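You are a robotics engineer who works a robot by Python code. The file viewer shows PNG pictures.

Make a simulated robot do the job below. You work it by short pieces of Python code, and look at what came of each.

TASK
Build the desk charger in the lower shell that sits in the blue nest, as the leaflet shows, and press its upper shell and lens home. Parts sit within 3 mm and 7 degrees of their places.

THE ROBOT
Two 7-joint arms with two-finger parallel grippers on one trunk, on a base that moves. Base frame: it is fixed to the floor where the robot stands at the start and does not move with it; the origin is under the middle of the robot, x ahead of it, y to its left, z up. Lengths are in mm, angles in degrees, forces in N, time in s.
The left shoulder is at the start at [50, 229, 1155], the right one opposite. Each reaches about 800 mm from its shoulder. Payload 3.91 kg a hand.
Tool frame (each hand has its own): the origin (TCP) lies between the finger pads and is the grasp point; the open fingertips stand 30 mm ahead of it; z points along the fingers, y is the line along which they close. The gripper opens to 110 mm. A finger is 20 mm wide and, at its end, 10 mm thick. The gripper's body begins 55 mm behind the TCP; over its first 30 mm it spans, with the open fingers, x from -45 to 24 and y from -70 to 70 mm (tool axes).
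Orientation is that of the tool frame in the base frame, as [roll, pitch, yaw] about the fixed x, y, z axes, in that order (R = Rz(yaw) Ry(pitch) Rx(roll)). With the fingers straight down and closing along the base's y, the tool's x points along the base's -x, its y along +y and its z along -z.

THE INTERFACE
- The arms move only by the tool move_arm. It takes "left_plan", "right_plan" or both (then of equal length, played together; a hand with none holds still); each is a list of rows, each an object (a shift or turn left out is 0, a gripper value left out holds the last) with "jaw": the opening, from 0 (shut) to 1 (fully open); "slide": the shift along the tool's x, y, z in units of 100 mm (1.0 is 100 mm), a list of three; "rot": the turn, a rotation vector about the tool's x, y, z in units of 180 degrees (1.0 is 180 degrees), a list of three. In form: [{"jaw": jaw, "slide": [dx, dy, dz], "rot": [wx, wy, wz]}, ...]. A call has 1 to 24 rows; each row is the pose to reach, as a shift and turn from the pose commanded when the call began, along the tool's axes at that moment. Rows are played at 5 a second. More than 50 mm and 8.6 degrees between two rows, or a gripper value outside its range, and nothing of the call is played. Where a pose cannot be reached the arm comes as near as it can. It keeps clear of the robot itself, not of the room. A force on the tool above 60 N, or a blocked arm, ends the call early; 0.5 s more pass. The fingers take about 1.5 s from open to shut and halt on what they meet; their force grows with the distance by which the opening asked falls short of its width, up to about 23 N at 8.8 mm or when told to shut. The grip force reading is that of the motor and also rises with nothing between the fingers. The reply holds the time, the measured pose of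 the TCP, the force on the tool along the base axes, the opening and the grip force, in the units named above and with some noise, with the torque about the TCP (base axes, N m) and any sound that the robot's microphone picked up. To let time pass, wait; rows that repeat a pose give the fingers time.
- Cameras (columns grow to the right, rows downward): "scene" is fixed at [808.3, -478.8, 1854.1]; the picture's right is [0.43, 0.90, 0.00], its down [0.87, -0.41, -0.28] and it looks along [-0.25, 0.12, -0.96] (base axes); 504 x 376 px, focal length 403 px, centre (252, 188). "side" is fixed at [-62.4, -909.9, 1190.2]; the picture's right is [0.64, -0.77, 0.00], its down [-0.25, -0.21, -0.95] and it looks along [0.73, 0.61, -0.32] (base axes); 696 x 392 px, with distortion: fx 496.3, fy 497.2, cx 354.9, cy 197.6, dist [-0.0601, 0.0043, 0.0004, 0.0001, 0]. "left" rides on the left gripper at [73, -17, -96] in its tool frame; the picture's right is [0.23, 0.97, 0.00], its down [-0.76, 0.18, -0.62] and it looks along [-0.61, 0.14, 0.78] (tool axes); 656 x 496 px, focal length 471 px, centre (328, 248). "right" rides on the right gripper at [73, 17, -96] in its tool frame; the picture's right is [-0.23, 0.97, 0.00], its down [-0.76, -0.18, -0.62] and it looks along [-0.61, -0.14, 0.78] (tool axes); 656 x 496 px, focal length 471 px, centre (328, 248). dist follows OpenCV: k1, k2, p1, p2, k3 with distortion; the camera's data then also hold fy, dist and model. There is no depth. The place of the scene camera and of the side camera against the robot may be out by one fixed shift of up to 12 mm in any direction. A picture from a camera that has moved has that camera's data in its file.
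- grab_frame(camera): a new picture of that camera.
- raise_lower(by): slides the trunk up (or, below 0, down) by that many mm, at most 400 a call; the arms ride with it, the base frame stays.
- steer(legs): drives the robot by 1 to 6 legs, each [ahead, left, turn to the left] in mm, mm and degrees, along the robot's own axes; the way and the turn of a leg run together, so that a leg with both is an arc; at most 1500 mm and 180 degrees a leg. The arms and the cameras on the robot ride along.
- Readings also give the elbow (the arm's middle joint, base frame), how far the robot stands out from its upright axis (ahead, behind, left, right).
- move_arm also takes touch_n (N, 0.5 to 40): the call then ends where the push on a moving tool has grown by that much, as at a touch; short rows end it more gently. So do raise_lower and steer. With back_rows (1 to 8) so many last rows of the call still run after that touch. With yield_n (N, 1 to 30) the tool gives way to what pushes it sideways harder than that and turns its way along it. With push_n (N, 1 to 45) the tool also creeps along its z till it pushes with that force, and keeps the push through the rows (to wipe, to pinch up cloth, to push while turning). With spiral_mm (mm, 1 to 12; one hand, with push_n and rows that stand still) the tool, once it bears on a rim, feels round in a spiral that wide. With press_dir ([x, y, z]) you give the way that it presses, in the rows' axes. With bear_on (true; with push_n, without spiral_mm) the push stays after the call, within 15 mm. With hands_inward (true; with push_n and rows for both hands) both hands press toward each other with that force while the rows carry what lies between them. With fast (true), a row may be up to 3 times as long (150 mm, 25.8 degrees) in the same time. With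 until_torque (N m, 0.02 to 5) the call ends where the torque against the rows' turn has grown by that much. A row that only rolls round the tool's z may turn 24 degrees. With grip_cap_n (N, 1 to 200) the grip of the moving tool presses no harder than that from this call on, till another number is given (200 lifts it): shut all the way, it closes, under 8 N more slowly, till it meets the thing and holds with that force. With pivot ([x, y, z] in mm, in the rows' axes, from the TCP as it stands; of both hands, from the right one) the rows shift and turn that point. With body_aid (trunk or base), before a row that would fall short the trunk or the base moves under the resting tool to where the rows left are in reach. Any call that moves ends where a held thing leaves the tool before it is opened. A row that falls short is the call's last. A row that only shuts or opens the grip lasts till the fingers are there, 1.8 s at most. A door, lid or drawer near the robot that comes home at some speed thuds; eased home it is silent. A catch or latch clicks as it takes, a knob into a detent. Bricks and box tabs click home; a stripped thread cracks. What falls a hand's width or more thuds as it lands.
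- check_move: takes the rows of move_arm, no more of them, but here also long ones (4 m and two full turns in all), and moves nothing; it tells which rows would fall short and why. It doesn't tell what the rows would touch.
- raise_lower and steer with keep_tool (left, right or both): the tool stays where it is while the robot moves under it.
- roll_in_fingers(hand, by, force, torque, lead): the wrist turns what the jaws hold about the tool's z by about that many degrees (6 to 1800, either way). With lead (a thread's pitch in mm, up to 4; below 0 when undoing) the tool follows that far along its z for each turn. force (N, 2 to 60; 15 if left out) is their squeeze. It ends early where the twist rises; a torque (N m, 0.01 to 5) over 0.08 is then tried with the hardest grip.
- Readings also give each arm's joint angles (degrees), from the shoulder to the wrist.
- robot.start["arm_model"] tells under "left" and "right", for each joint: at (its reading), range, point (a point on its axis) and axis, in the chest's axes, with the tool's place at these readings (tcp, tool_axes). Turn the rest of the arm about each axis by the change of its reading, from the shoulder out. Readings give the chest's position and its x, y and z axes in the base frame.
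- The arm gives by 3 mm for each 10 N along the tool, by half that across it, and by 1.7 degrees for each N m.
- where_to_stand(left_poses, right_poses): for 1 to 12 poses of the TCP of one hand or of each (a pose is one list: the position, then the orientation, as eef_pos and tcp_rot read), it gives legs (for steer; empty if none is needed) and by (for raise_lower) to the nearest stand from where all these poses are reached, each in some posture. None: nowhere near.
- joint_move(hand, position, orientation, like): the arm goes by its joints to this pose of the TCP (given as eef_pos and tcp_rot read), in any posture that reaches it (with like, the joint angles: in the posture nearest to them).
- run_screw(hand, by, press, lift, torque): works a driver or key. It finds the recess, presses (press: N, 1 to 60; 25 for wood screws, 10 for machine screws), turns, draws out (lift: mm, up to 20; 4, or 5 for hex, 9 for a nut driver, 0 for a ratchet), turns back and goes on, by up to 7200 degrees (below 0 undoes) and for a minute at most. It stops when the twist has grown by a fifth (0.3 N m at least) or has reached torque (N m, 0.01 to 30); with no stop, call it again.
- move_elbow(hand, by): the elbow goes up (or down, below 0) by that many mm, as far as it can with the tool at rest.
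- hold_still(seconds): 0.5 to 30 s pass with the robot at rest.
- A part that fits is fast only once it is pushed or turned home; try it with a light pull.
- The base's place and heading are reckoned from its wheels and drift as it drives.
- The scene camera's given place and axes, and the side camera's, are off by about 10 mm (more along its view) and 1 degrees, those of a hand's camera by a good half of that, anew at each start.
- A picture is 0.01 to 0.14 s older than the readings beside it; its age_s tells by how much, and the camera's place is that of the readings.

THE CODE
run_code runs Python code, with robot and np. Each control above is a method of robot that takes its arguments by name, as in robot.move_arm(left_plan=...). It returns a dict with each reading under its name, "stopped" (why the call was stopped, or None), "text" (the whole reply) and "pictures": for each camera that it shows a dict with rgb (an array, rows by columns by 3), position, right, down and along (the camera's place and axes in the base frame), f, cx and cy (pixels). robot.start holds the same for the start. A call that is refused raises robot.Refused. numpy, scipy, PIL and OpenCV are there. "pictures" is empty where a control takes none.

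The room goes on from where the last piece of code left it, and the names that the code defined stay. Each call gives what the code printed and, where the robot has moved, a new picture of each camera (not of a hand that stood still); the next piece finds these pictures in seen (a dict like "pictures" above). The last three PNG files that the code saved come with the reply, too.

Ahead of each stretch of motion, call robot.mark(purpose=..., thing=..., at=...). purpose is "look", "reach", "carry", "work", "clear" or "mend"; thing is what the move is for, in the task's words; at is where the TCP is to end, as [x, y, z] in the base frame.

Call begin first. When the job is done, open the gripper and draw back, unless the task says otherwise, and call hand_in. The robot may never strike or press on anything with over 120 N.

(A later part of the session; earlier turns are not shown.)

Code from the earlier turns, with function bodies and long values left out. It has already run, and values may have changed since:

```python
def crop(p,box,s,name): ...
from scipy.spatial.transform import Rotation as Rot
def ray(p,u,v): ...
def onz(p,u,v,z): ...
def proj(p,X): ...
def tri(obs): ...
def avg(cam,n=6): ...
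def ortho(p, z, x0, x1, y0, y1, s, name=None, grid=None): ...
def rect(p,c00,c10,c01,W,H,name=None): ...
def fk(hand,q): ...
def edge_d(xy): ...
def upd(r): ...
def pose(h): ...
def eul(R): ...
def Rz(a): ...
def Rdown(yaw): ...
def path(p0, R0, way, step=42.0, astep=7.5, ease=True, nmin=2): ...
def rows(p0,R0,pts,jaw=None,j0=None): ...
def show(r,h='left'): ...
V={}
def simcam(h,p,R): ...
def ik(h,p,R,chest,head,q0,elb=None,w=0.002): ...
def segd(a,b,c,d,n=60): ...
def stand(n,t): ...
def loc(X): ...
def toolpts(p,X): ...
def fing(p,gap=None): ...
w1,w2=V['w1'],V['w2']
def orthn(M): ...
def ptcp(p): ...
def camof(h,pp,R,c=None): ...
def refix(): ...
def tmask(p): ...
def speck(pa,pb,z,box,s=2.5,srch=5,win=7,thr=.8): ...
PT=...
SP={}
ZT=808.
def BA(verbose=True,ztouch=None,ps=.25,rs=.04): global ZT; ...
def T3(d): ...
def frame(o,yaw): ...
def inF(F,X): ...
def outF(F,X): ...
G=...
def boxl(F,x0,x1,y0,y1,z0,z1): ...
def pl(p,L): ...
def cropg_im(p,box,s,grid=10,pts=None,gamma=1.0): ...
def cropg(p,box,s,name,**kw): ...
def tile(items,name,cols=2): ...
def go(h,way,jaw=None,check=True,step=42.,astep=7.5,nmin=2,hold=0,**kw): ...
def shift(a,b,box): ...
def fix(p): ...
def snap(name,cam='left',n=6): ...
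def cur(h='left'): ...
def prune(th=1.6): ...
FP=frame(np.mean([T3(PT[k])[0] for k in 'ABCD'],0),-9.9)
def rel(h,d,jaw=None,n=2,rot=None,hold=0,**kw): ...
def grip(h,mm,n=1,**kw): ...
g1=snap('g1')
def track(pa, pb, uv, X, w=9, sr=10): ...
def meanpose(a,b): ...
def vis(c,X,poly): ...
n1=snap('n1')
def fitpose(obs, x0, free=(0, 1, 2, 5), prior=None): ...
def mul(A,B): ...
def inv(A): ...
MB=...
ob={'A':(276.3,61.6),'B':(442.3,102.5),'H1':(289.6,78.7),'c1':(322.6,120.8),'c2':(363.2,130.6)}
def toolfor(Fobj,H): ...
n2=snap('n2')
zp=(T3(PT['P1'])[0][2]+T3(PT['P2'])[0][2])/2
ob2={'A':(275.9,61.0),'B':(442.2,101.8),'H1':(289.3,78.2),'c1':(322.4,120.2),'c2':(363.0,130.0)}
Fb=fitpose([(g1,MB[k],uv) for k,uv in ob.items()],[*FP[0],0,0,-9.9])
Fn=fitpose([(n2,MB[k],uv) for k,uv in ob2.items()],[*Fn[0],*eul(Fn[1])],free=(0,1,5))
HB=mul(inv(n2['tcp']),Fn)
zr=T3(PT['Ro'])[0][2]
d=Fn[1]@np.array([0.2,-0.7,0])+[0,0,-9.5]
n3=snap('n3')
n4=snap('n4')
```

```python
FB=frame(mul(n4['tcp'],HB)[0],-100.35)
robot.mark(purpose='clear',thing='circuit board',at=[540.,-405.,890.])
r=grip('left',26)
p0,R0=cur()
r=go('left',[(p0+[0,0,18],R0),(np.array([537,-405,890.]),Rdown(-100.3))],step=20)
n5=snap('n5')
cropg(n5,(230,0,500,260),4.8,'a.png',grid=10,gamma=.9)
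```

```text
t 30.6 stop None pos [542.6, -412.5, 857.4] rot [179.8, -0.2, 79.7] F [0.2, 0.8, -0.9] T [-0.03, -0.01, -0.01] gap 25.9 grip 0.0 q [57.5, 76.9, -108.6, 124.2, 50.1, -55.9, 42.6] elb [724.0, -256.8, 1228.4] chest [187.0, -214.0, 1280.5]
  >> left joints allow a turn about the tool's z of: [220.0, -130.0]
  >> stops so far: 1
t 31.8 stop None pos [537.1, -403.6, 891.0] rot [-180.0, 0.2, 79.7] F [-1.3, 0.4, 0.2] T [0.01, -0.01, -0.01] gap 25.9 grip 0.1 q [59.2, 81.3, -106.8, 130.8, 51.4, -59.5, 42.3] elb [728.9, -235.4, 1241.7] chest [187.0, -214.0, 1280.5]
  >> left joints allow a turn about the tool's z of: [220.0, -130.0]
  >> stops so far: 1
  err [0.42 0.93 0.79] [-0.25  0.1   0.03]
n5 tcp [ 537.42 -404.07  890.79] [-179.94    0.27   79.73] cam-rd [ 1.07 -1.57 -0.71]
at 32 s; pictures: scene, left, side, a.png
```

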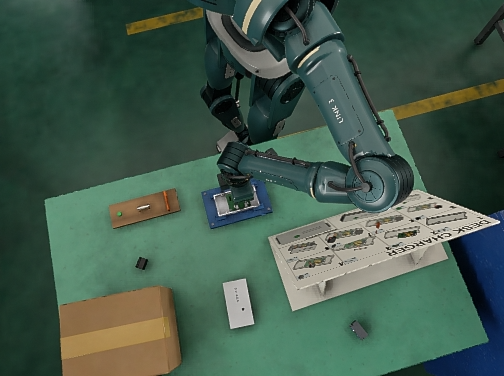

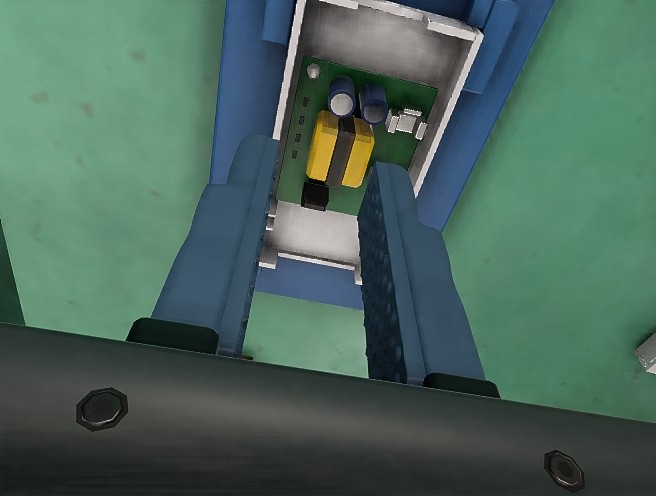

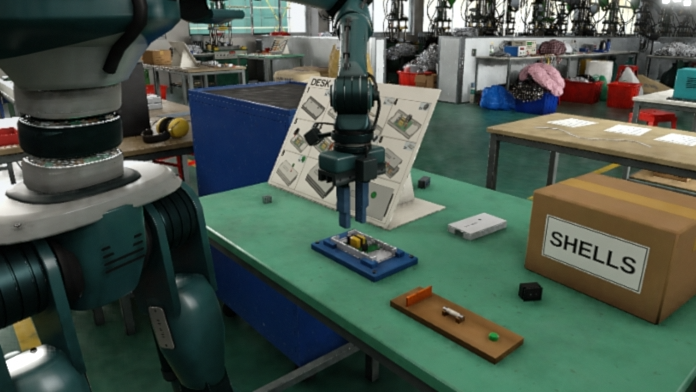

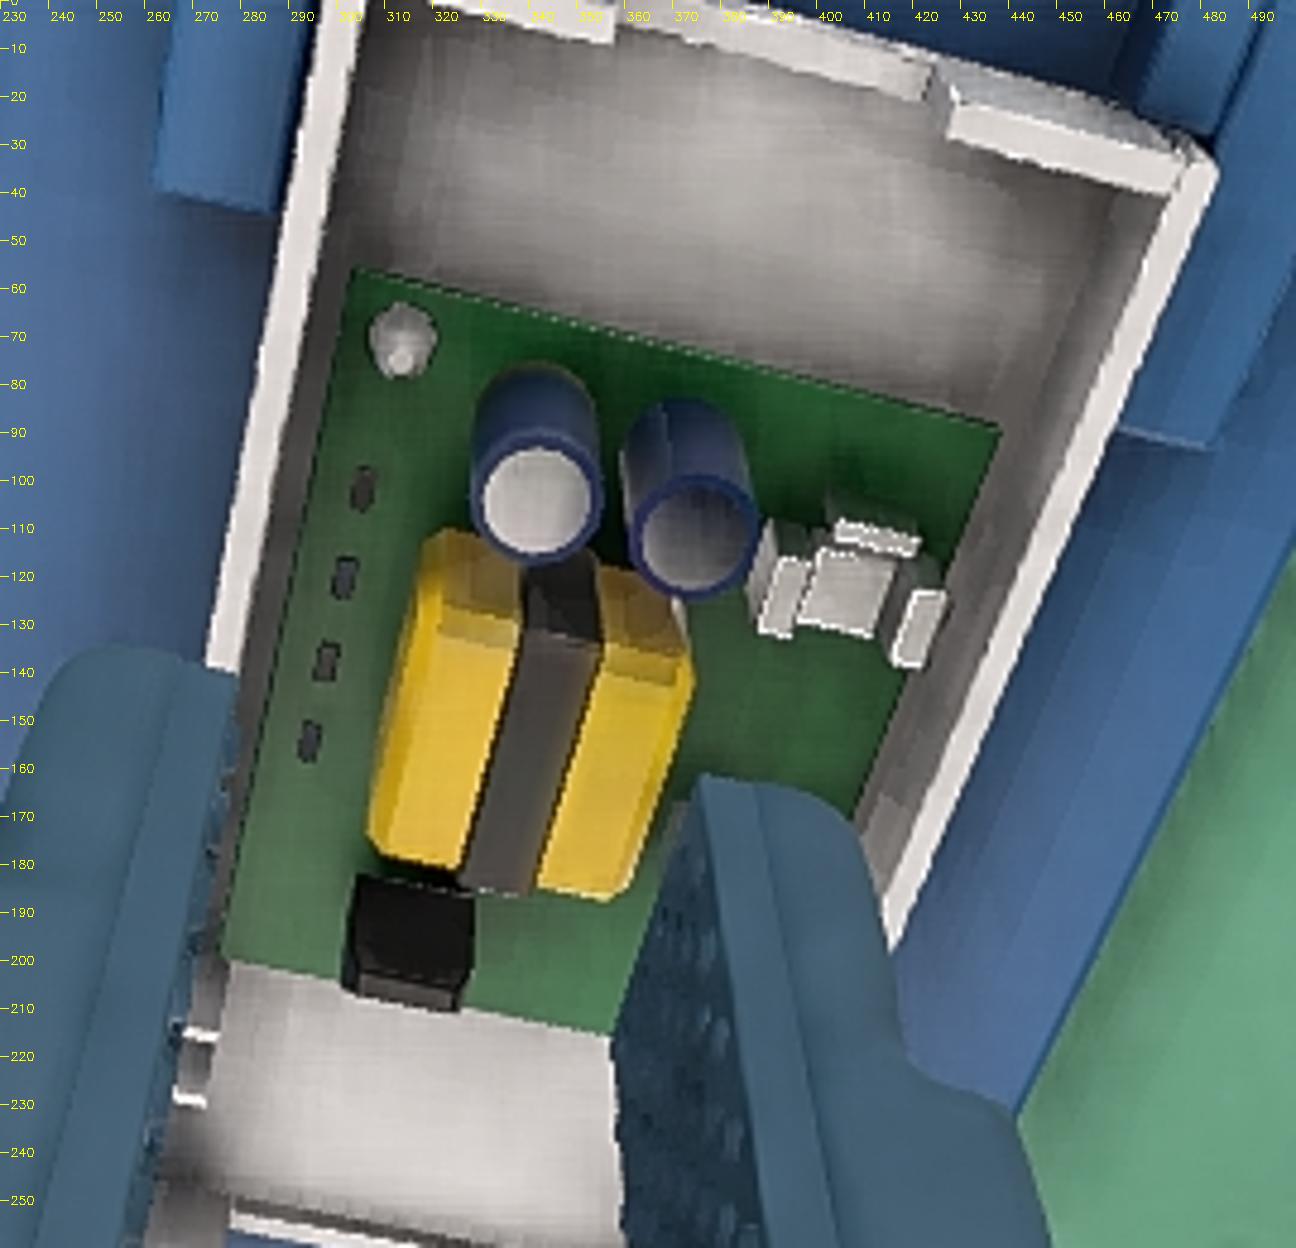

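```python
a,b=onz(w1,136,89,817),onz(w1,176,61,817);print(a,b,(a+b)/2,np.degrees(np.arctan2(*(a-b)[1::-1])))
fc=(a+b)/2
robot.mark(purpose='reach',thing='fuse',at=[float(fc[0]),float(fc[1]),846.])
r=go('left',[(np.array([fc[0]-14,fc[1]+2,888.]),Rdown(-10))],jaw=44,step=36,hold=1)
f1=snap('f1')
cropg(f1,(90,0,560,260),2.8,'a.png',grid=20,gamma=.9)
```

```text
[ 451.97 -660.89  817.  ] [ 457.34 -633.29  817.  ] [ 454.66 -647.09  817.  ] -101.01568618517624
t 35.2 stop None pos [441.1, -645.8, 885.9] rot [179.7, -0.3, 169.8] F [-0.2, -0.2, -0.3] T [0.0, 0.02, 0.01] gap 43.8 grip 0.1 q [62.9, 38.2, -88.6, 88.3, 69.0, -74.5, 124.0] elb [627.6, -427.8, 1163.1] chest [187.1, -214.0, 1280.7]
  >> left joints allow a turn about the tool's z of: [300.0, -50.0]
  >> stops so far: 1
  err [ 0.66 -0.84 -1.97] [ 0.34  0.19 -0.24]
f1 tcp [ 441.32 -645.93  886.03] [179.7   -0.25 169.76] cam-rd [ 0.72 -0.43  0.43]
at 35 s; pictures: scene, left, side, a.png
```

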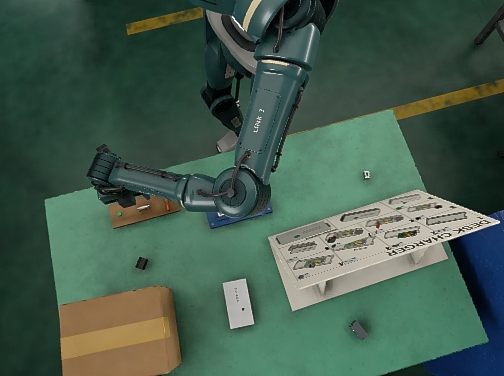

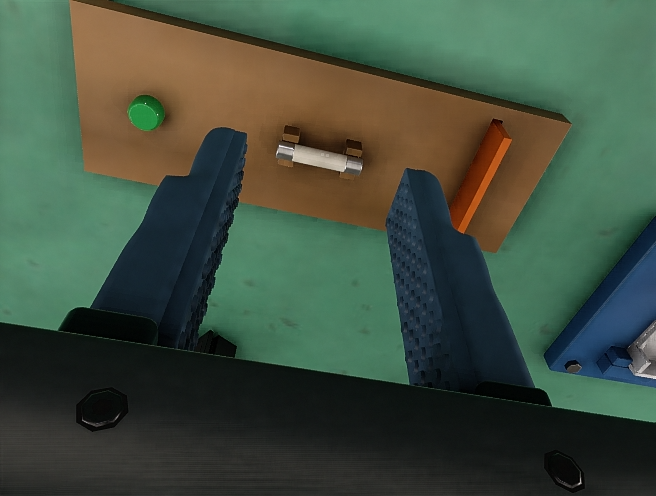

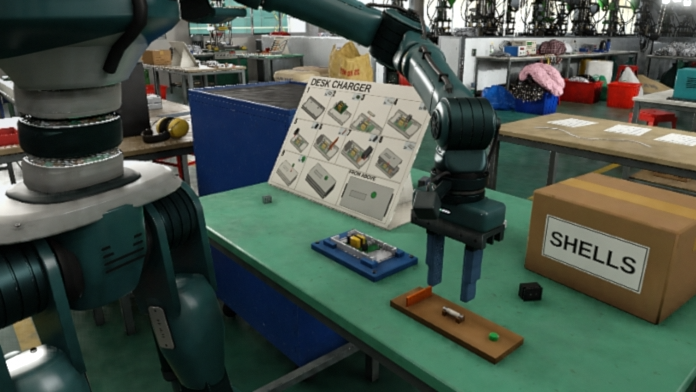

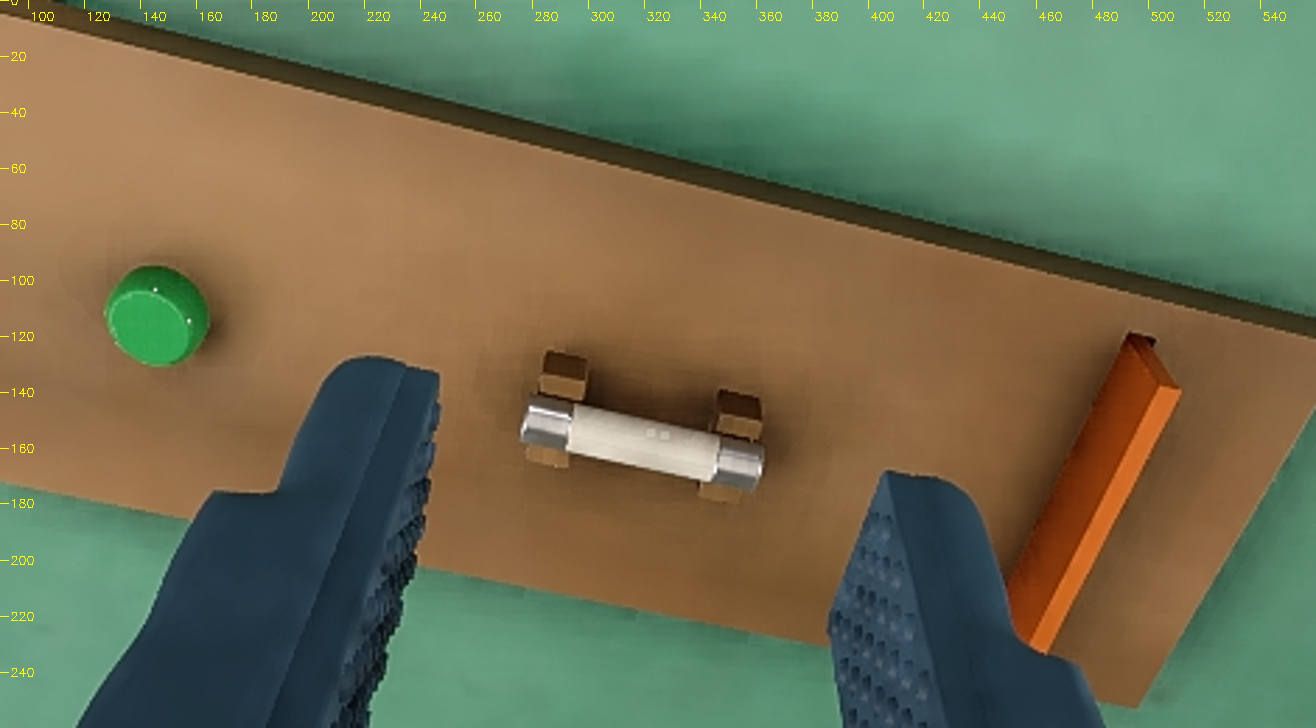

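```python
tile([(f1,(268,115,372,190),11,dict(gamma=.8)),(w1,(115,35,205,105),12,dict(gamma=.8))],'a.png',cols=1)
tile([(f1,(545,340,656,400),10,dict(gamma=.8)),(w1,(500,0,611,85),7,dict(gamma=.8))],'b.png',cols=1)
```

```text
at 35 s; pictures: a.png, b.png
```

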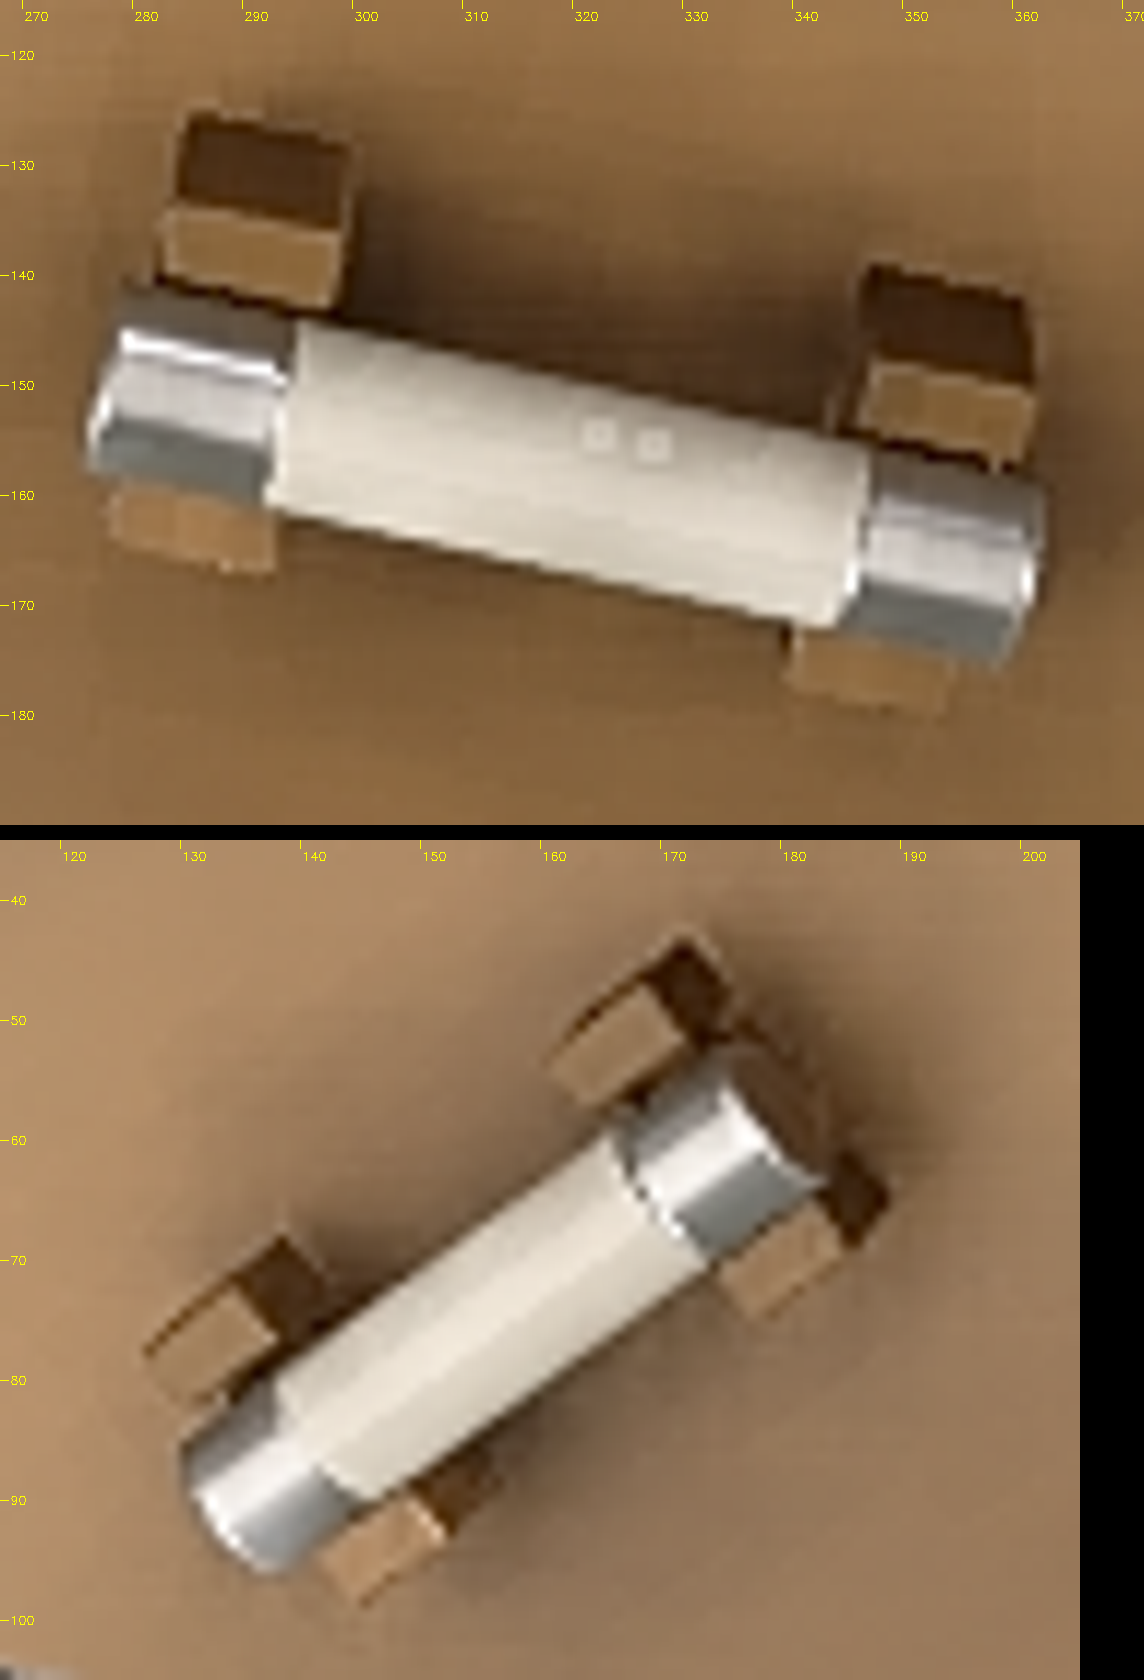

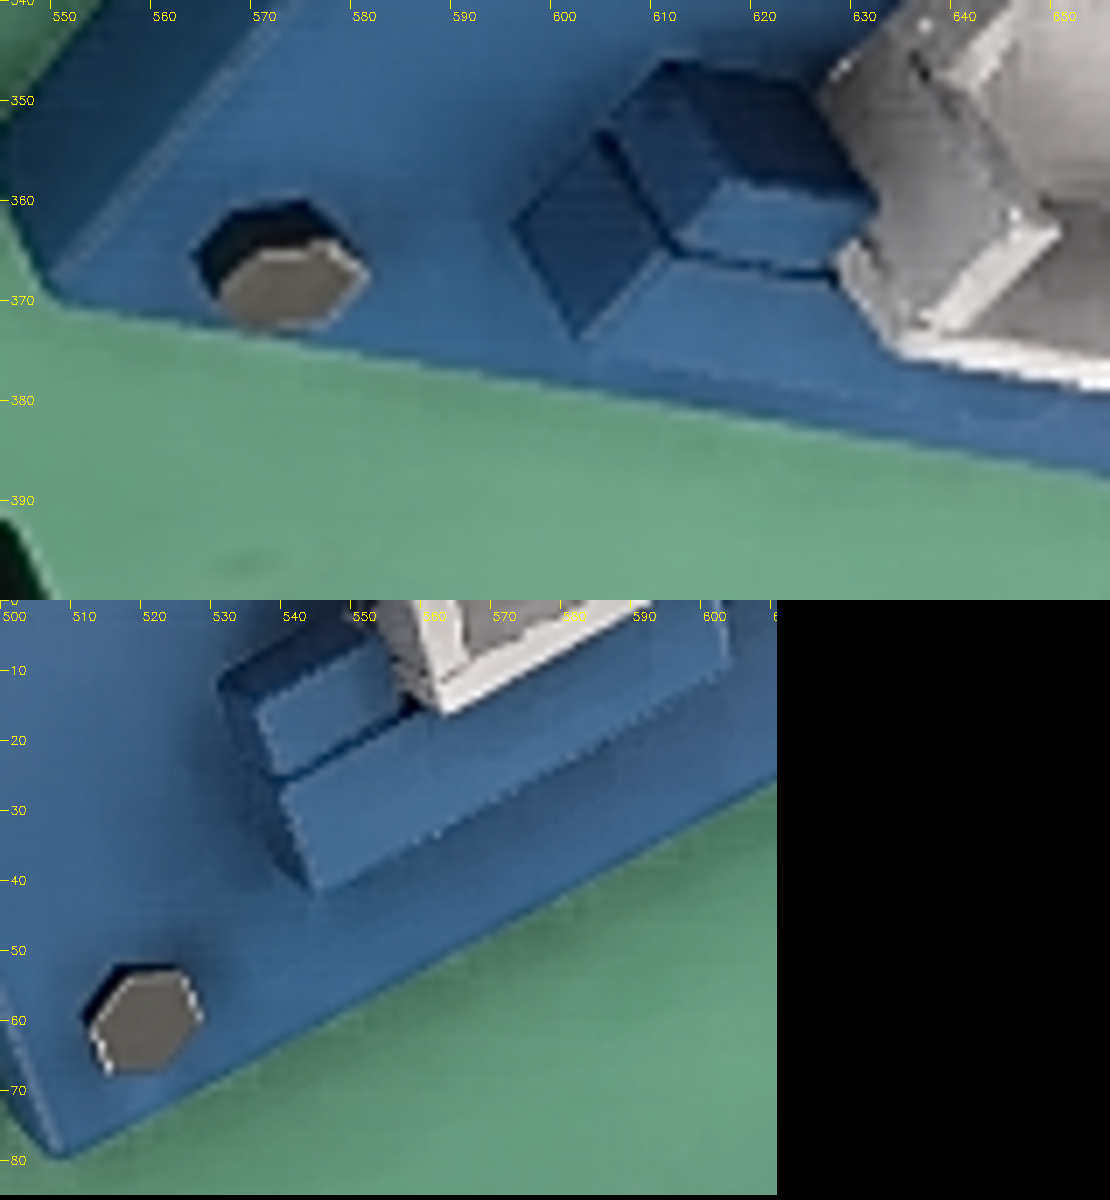

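```python
for k,a,b in (('fjL',(141.7,84.7),(293.7,152.2)),('fjR',(170,64.9),(345.3,163.9)),('feL',(133.9,91.1),(277.7,149.1)),('feR',(179.2,58.4),(361,167.2)),('crL',(132.6,77.3),(290.8,138.5)),('crR',(166.4,52),(354,152.4)),('bolt',(521,60.3),(574.3,369)),('Ro2',(563.1,16.6),(635,375.8))):
    PT[k]={'w1':a,'f1':b}
PT['Ro']['n5']=(483.7,36.0);PT['Ri']['n5']=(473.7,40.6);PT['Nn']['n5']=(427.1,28.1)
PT['Ro']['n4']=(500.2,35.5);PT['Ri']['n4']=(486.3,42.3);PT['Nn']['n4']=(429.3,27.6)
for k in (('w1','f1'),('w2','f1'),('n2','n5'),('n4','n5'),('w1','n5'),('w2','n5'),('n2','n4')):
    SP[k]=speck(V[k[0]],V[k[1]],ZT,(380,760,-800,-250),srch=4);print(k,len(SP[k]))
prune(5);s=BA(ps=.6,rs=.06)
def BC(s=s):
    # corrected views, from the last adjustment
    names=sorted({n for k in SP for n in k}|{n for d in PT.values() for n in d});x=s.x;C={}
    for i,n in enumerate(names):
        tc=(V[n]['tcp'][0]+x[11+6*i:14+6*i],Rot.from_rotvec(x[14+6*i:17+6*i],degrees=True).as_matrix()@V[n]['tcp'][1])
        C[n]={**V[n],**camof('left',*tc),'tcp':tc}
    return C
C=BC(s)
def T3(d): return tri([(C.get(n,V[n]),*uv) for n,uv in d.items()])
for k in ('fjL','fjR','feL','feR','crL','crR','bolt','Ro2','Ro','Ri','Nn','P1','P2'): print(k,T3(PT[k]))
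a,b=T3(PT['feL'])[0],T3(PT['feR'])[0];print(np.linalg.norm(a-b),np.degrees(np.arctan2(*(a-b)[1::-1])))
FP=frame(np.mean([T3(PT[k])[0] for k in 'ABCD'],0),-9.9)
for k in ('A','B','C','D','H1','H2','c1','c2'): print(k,inF(FP,T3(PT[k])[0]))
for k,c in (('clipN in',(381.8,125.8)),('clipN out',(414.3,133.1)),('seatN',(397.5,124.7)),('stopN',(403.7,111.6)),('clipF in',(361.5,191.3)),('stopF',None),('seatF',None),('clipF out',None)):
    d={'w1':G[k][0],'w2':G[k][1]}
    if c: d['w3']=c
    X,e=T3(d);print(k,inF(FP,X),e)
```

```text
('w1', 'f1') 10
('w2', 'f1') 3
('n2', 'n5') 17
('n4', 'n5') 17
('w1', 'n5') 3
('w2', 'n5') 5
('n2', 'n4') 15
cal [ -4.56   4.4    4.85   0.34  -0.43  -0.46   0.07 799.67   9.61   0.72  29.95]
sd  [0.33 0.2  0.69 0.06 0.07 0.07 0.78 0.69 0.09 0.15 0.5 ]
{'fing': 0.89, 'speck': 0.83, 'pts': 0.48, 'prior': 0.65}
f1 [ 0.23 -0.09  0.43  0.   -0.    0.03]
g1 [ 0.88  0.41 -0.36 -0.02 -0.    0.03]
n1 [-0.26 -0.31  0.12  0.   -0.   -0.02]
n2 [ 0.01  0.73 -0.6   0.04  0.02 -0.03]
n4 [-0.07  0.13  0.22 -0.03  0.05  0.  ]
n5 [-0.36 -0.62 -0.64  0.02 -0.01  0.01]
w1 [-0.29  0.09  0.68  0.02 -0.07 -0.05]
w2 [ 0.01 -0.    0.35  0.03 -0.   -0.04]
w3 [-0.01 -0.3  -0.23 -0.    0.    0.03]
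fjL (array([ 452.41, -656.16,  818.13]), [0.14, 0.14])
fjR (array([ 456.23, -636.73,  818.05]), [0.15, 0.15])
feL (array([ 451.57, -662.12,  818.07]), [0.2, 0.2])
feR (array([ 457.41, -630.68,  817.84]), [0.15, 0.15])
crL (array([ 447.17, -657.11,  817.32]), [0.15, 0.15])
crR (array([ 451.44, -633.56,  817.19]), [0.23, 0.23])
bolt (array([ 575.18, -502.37,  814.78]), [0.09, 0.09])
Ro2 (array([ 564.74, -479.43,  826.15]), [0.04, 0.04])
Ro (array([ 584.86, -370.98,  825.92]), [0.22, 0.15, 0.27, 0.1])
Ri (array([ 581.99, -372.75,  826.03]), [0.01, 0.01, 0.12, 0.11])
Nn (array([ 567.21, -370.12,  825.86]), [0.04, 0.08, 0.15, 0.17])
P1 (array([ 533.1 , -386.64,  817.45]), [0.11, 0.11])
P2 (array([ 571.2 , -393.76,  817.49]), [0.02, 0.02])
31.97372293641537 -100.53217404519842
A [-28.87 -23.63  -0.09]
B [-28.55  24.04   0.05]
C [28.56 23.55  0.41]
D [ 28.86 -23.96  -0.37]
H1 [-25.32 -19.23   0.39]
H2 [25.18 19.26 -0.14]
c1 [-21.64  -8.82  15.12]
c2 [-21.65   2.19  15.26]
clipN in [-16.08  10.99   8.11] [0.05, 0.16, 0.17]
clipN out [-16.05  21.21   8.09] [0.2, 0.14, 0.16]
seatN [-16.48  16.08   5.51] [0.3, 0.19, 0.12]
stopN [-21.66  16.02   7.66] [0.03, 0.11, 0.08]
clipF in [ 7.49 10.93  8.74] [0.02, 0.1, 0.08]
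stopF [13.16 15.71  7.58] [0.16, 0.16]
seatF [ 7.8  15.99  4.43] [0.02, 0.02]
clipF out [ 8.47 21.02  7.28] [0.09, 0.09]
at 35 s; pictures: none, as the robot has not moved
```

```python
FF=frame((T3(PT['feL'])[0]+T3(PT['feR'])[0]+T3(PT['fjL'])[0]+T3(PT['fjR'])[0])/4,-10.7)
tg=outF(FF,[1.7,0,30+5.0])
r=go('left',[(tg,Rdown(-10.7))],jaw=40,step=14,hold=1)
f2=snap('f2')
def fusel(F):
    t=np.linspace(0,2*np.pi,25);L=[outF(F,np.c_[3.25*np.cos(t),np.full(25,y),3.25*np.sin(t)]) for y in(-16,-9.9,9.9,16)]
    return L
cropg(f2,(235,110,425,230),6.5,'a.png',pts=pl(f2,fusel(FF)),gamma=.8)
```

```text
t 36.4 stop None pos [455.6, -646.6, 853.1] rot [-179.8, 0.2, 169.4] F [-0.6, 1.2, -0.7] T [-0.04, -0.03, 0.0] gap 39.9 grip 0.0 q [59.8, 37.9, -89.1, 83.8, 67.1, -70.3, 120.7] elb [627.7, -424.2, 1151.9] chest [187.0, -214.0, 1280.7]
  >> left joints allow a turn about the tool's z of: [290.0, -50.0]
  >> stops so far: 1
  err [-0.19  0.22  0.37] [-0.23 -0.19  0.12]
f2 tcp [ 455.89 -646.52  853.4 ] [-179.81    0.23  169.42] cam-rd [0.96 0.27 0.99]
at 36 s; pictures: scene, left, side, a.png
```

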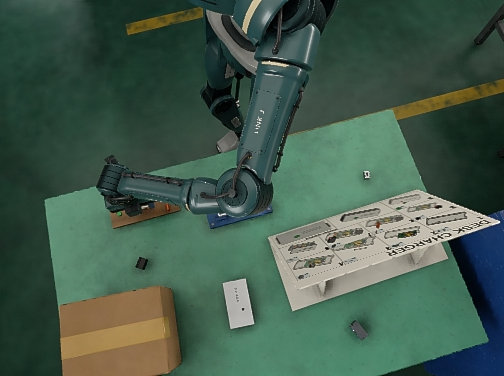

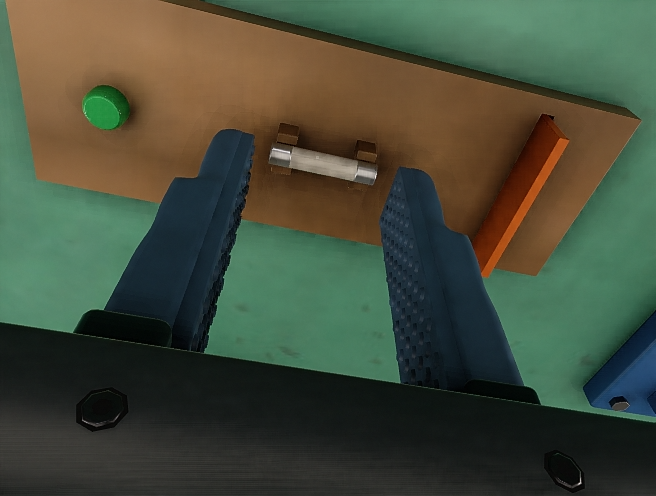

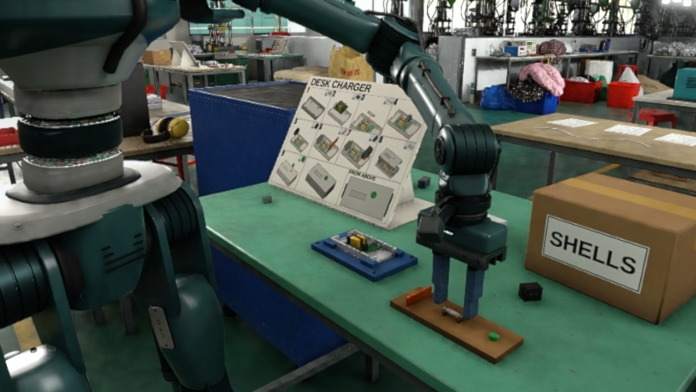

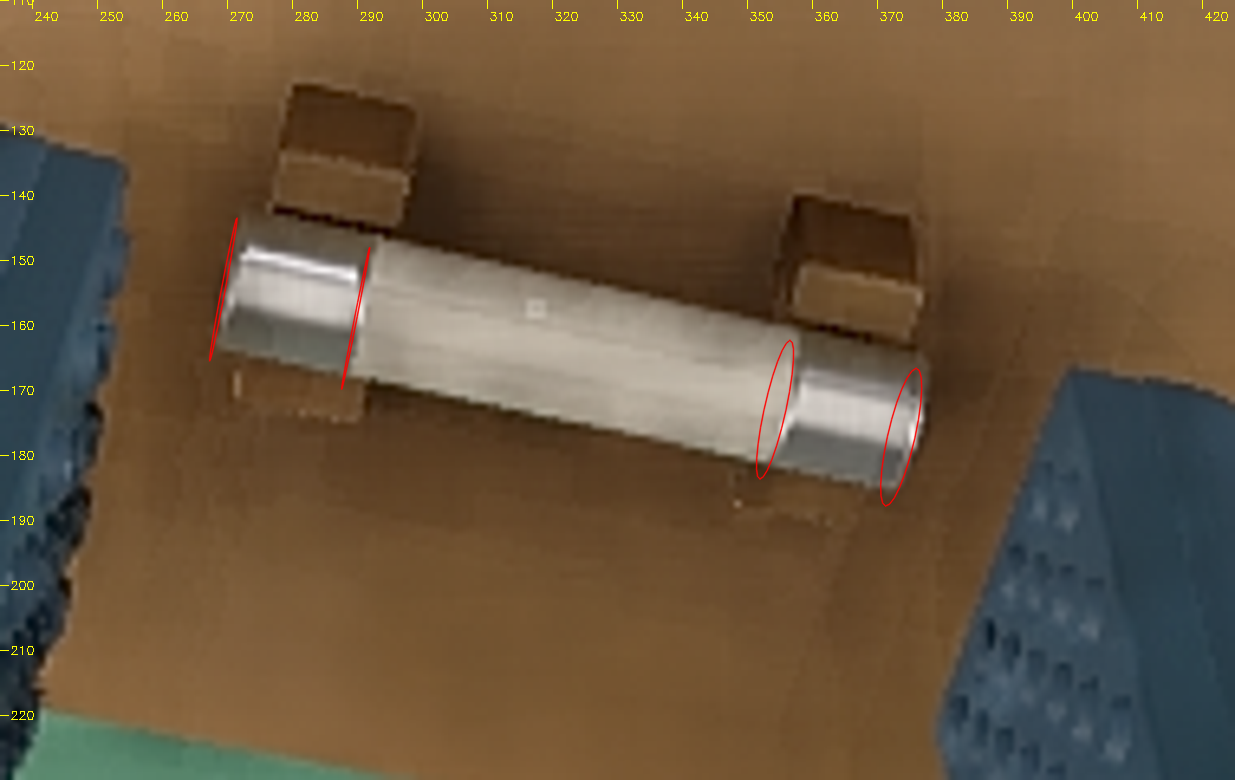

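```python
r=rel('left',[-0.4,0.3,-6.7],n=3,touch_n=3)
if not r['stopped']: r=grip('left',0,grip_cap_n=15)
f3=snap('f3')
cropg(f3,(235,110,425,230),6.5,'a.png',pts=pl(f3,fusel(FF)),gamma=.8)
```

```text
t 37.4 stop None pos [454.9, -646.1, 846.7] rot [-179.8, 0.1, 169.4] F [-0.3, 0.3, -0.3] T [0.01, 0.02, 0.04] gap 39.9 grip 0.0 q [59.1, 37.3, -89.2, 82.9, 66.7, -69.6, 120.5] elb [622.1, -425.6, 1149.6] chest [187.0, -214.0, 1280.7]
  >> left joints allow a turn about the tool's z of: [290.0, -50.0]
  >> stops so far: 1
  moved [-0.91  0.3  -6.74] [ 0.03  0.14 -0.05]
t 38.3 stop None pos [455.8, -646.4, 845.8] rot [-179.8, 0.1, 169.3] F [0.3, -0.9, -0.2] T [0.0, -0.02, 0.0] gap 31.2 grip 13.6 q [59.1, 37.3, -89.1, 82.8, 66.7, -69.6, 120.4] elb [624.9, -425.7, 1146.4] chest [187.1, -214.0, 1280.7]
  >> left joints allow a turn about the tool's z of: [290.0, -50.0]
  >> stops so far: 1
f3 tcp [ 455.8  -646.41  846.03] [-179.81    0.14  169.33] cam-rd [ 0.01 -0.03  0.76]
at 38 s; pictures: scene, left, side, a.png
```

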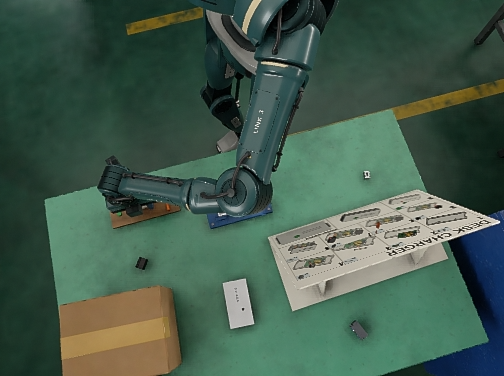

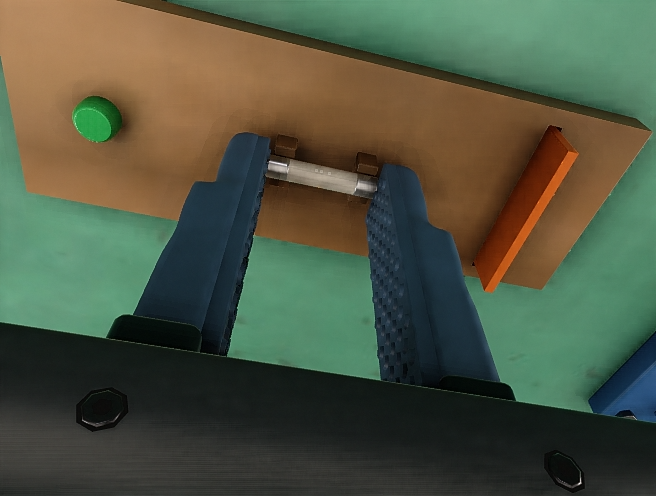

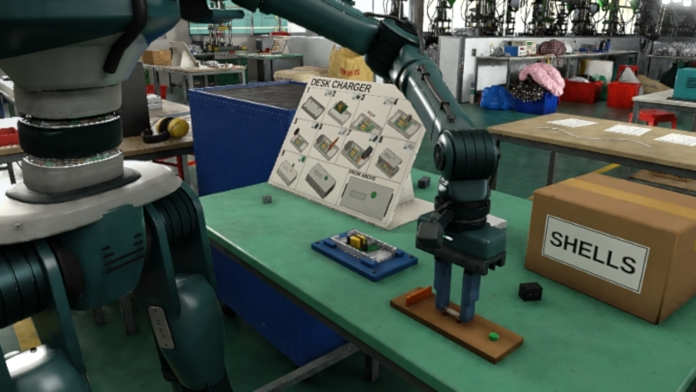

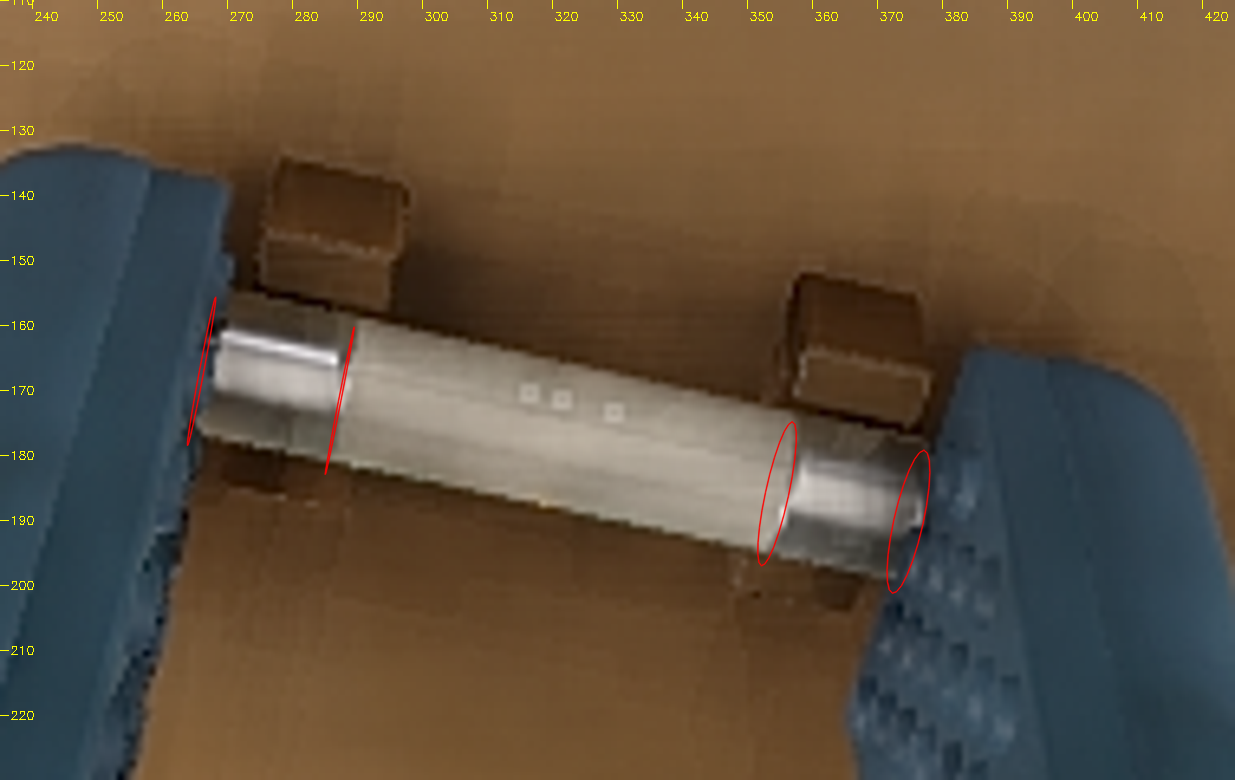

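```python
def intool(p,uv,zt):
    c=camof('left',np.zeros(3),np.eye(3));return onz(c,*uv,zt)
for zt in (28,28.7,29.4):
    X=np.array([intool(f3,q,zt) for q in ((268.0,165.7),(288.3,170.0),(355,183.8),(375,188))]);print(zt,X.mean(0),X[:,0],X[:,1])
FB=frame((T3(PT['P1'])[0]+T3(PT['P2'])[0])/2+Rz(-100.4)@[25.2,0,1.6],-100.4);print(FB[0])
seat=outF(FB,[-4.25,16.05,8.1]);print(seat)
R=Rdown(-10.4);tg=seat-R@np.array([1.9,0,28.7])+[0,0,14];print(tg)
robot.mark(purpose='carry',thing='fuse',at=[float(tg[0]),float(tg[1]),float(tg[2]-14)])
p0,R0=cur()
r=go('left',[(p0+[0,0,32],R0),(tg+[-8,-20,14],R),(tg,R)],step=30,hold=1)
f4=snap('f4')
cropg(f4,(190,40,480,260),4.5,'a.png',gamma=.9)
```

```text
28 [ 2.11 -0.06 28.  ] [2.07 2.06 2.16 2.16] [-15.7   -9.89   9.67  15.69]
28.7 [ 1.72  0.02 28.7 ] [1.68 1.67 1.76 1.77] [-15.72  -9.87   9.81  15.86]
29.4 [ 1.33  0.09 29.4 ] [1.28 1.28 1.37 1.38] [-15.74  -9.86   9.94  16.03]
[ 547.61 -414.98  819.07]
[ 564.16 -413.7   827.17]
[ 566.03 -414.04  869.87]
t 41.1 stop None pos [562.8, -413.6, 870.0] rot [179.8, -0.2, 169.8] F [-0.3, -0.2, 0.2] T [0.02, 0.01, 0.01] gap 31.2 grip 13.2 q [46.6, 81.2, -94.0, 123.9, 54.2, -57.0, 125.1] elb [725.3, -233.4, 1234.3] chest [187.1, -213.4, 1282.3]
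  >> left joints allow a turn about the tool's z of: [300.0, -40.0]
  >> stops so far: 1
  err [-2.68  0.31  0.31] [0.24 0.09 0.26]
f4 tcp [ 563.35 -413.73  870.18] [179.78  -0.13 169.86] cam-rd [ 1.83 -0.44  0.6 ]
at 41 s; pictures: scene, left, side, a.png
```

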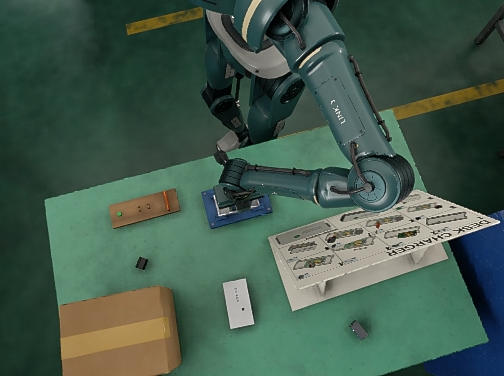

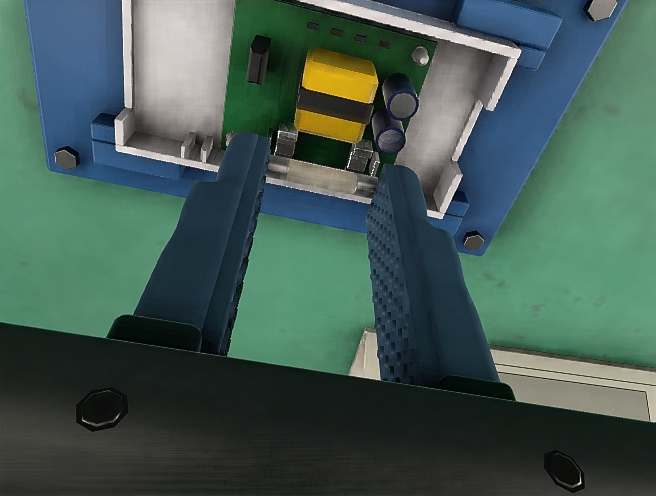

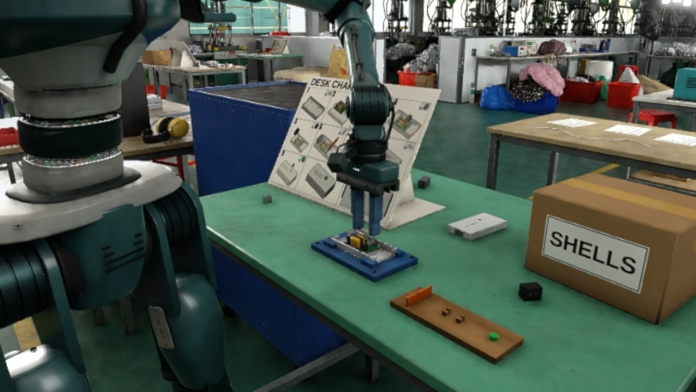

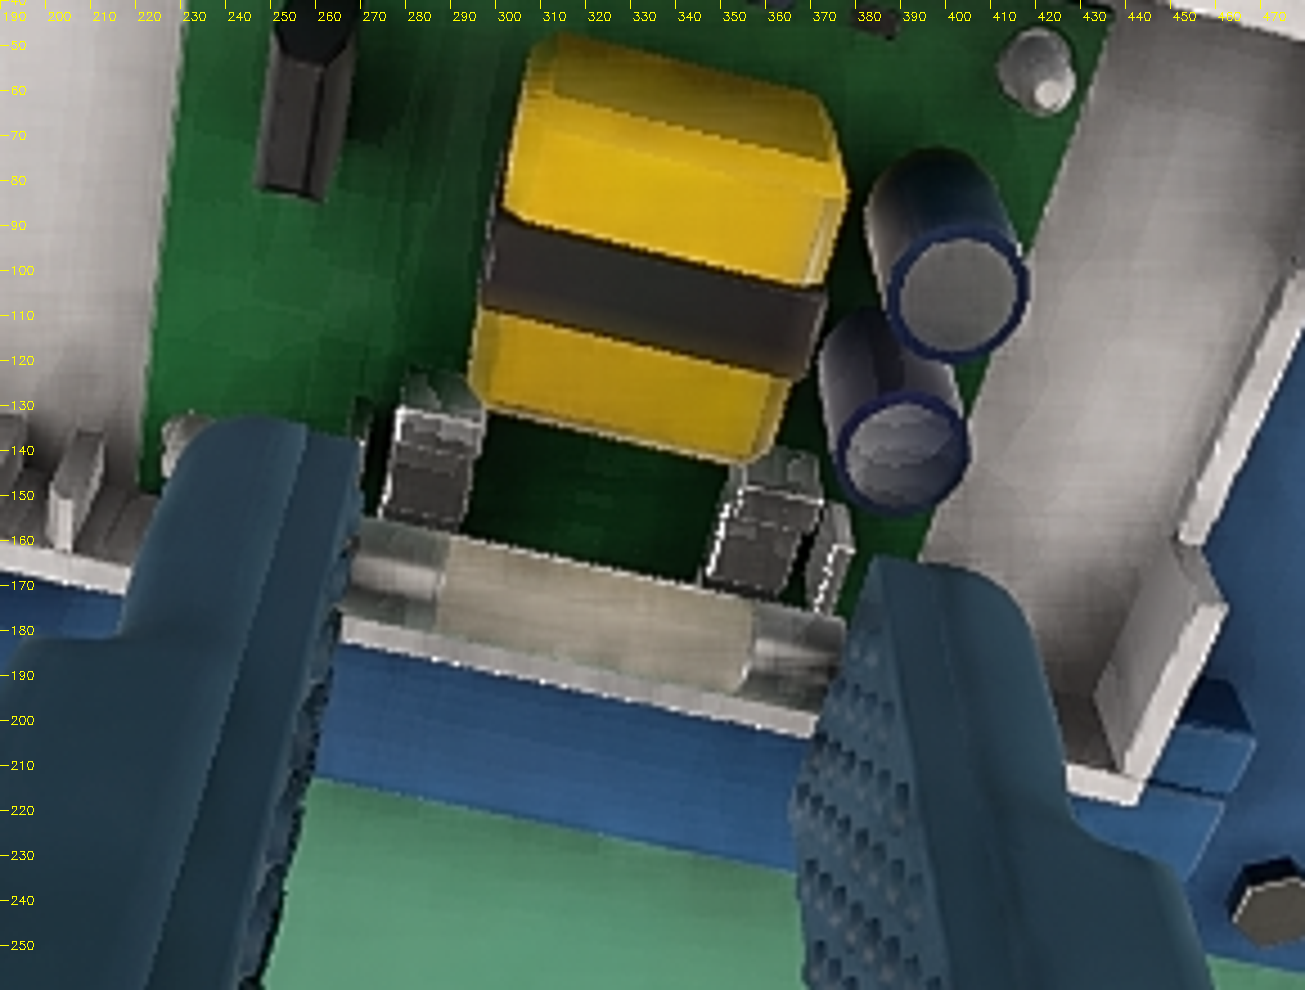

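```python
tile([(f4,(50,95,230,180),7,dict(gamma=1.1)),(f4,(420,25,545,125),6,dict(gamma=1.1))],'a.png',cols=1)
tile([(f4,(235,25,285,95),10,dict(gamma=.5)),(n5,(290,170,340,220),12,dict(gamma=.5)),(f4,(265,115,385,185),6,dict(gamma=.7))],'b.png',cols=2)
cropg(n1,(50,10,130,50),12,'c.png',gamma=1.5)
```

```text
at 41 s; pictures: a.png, b.png, c.png
```

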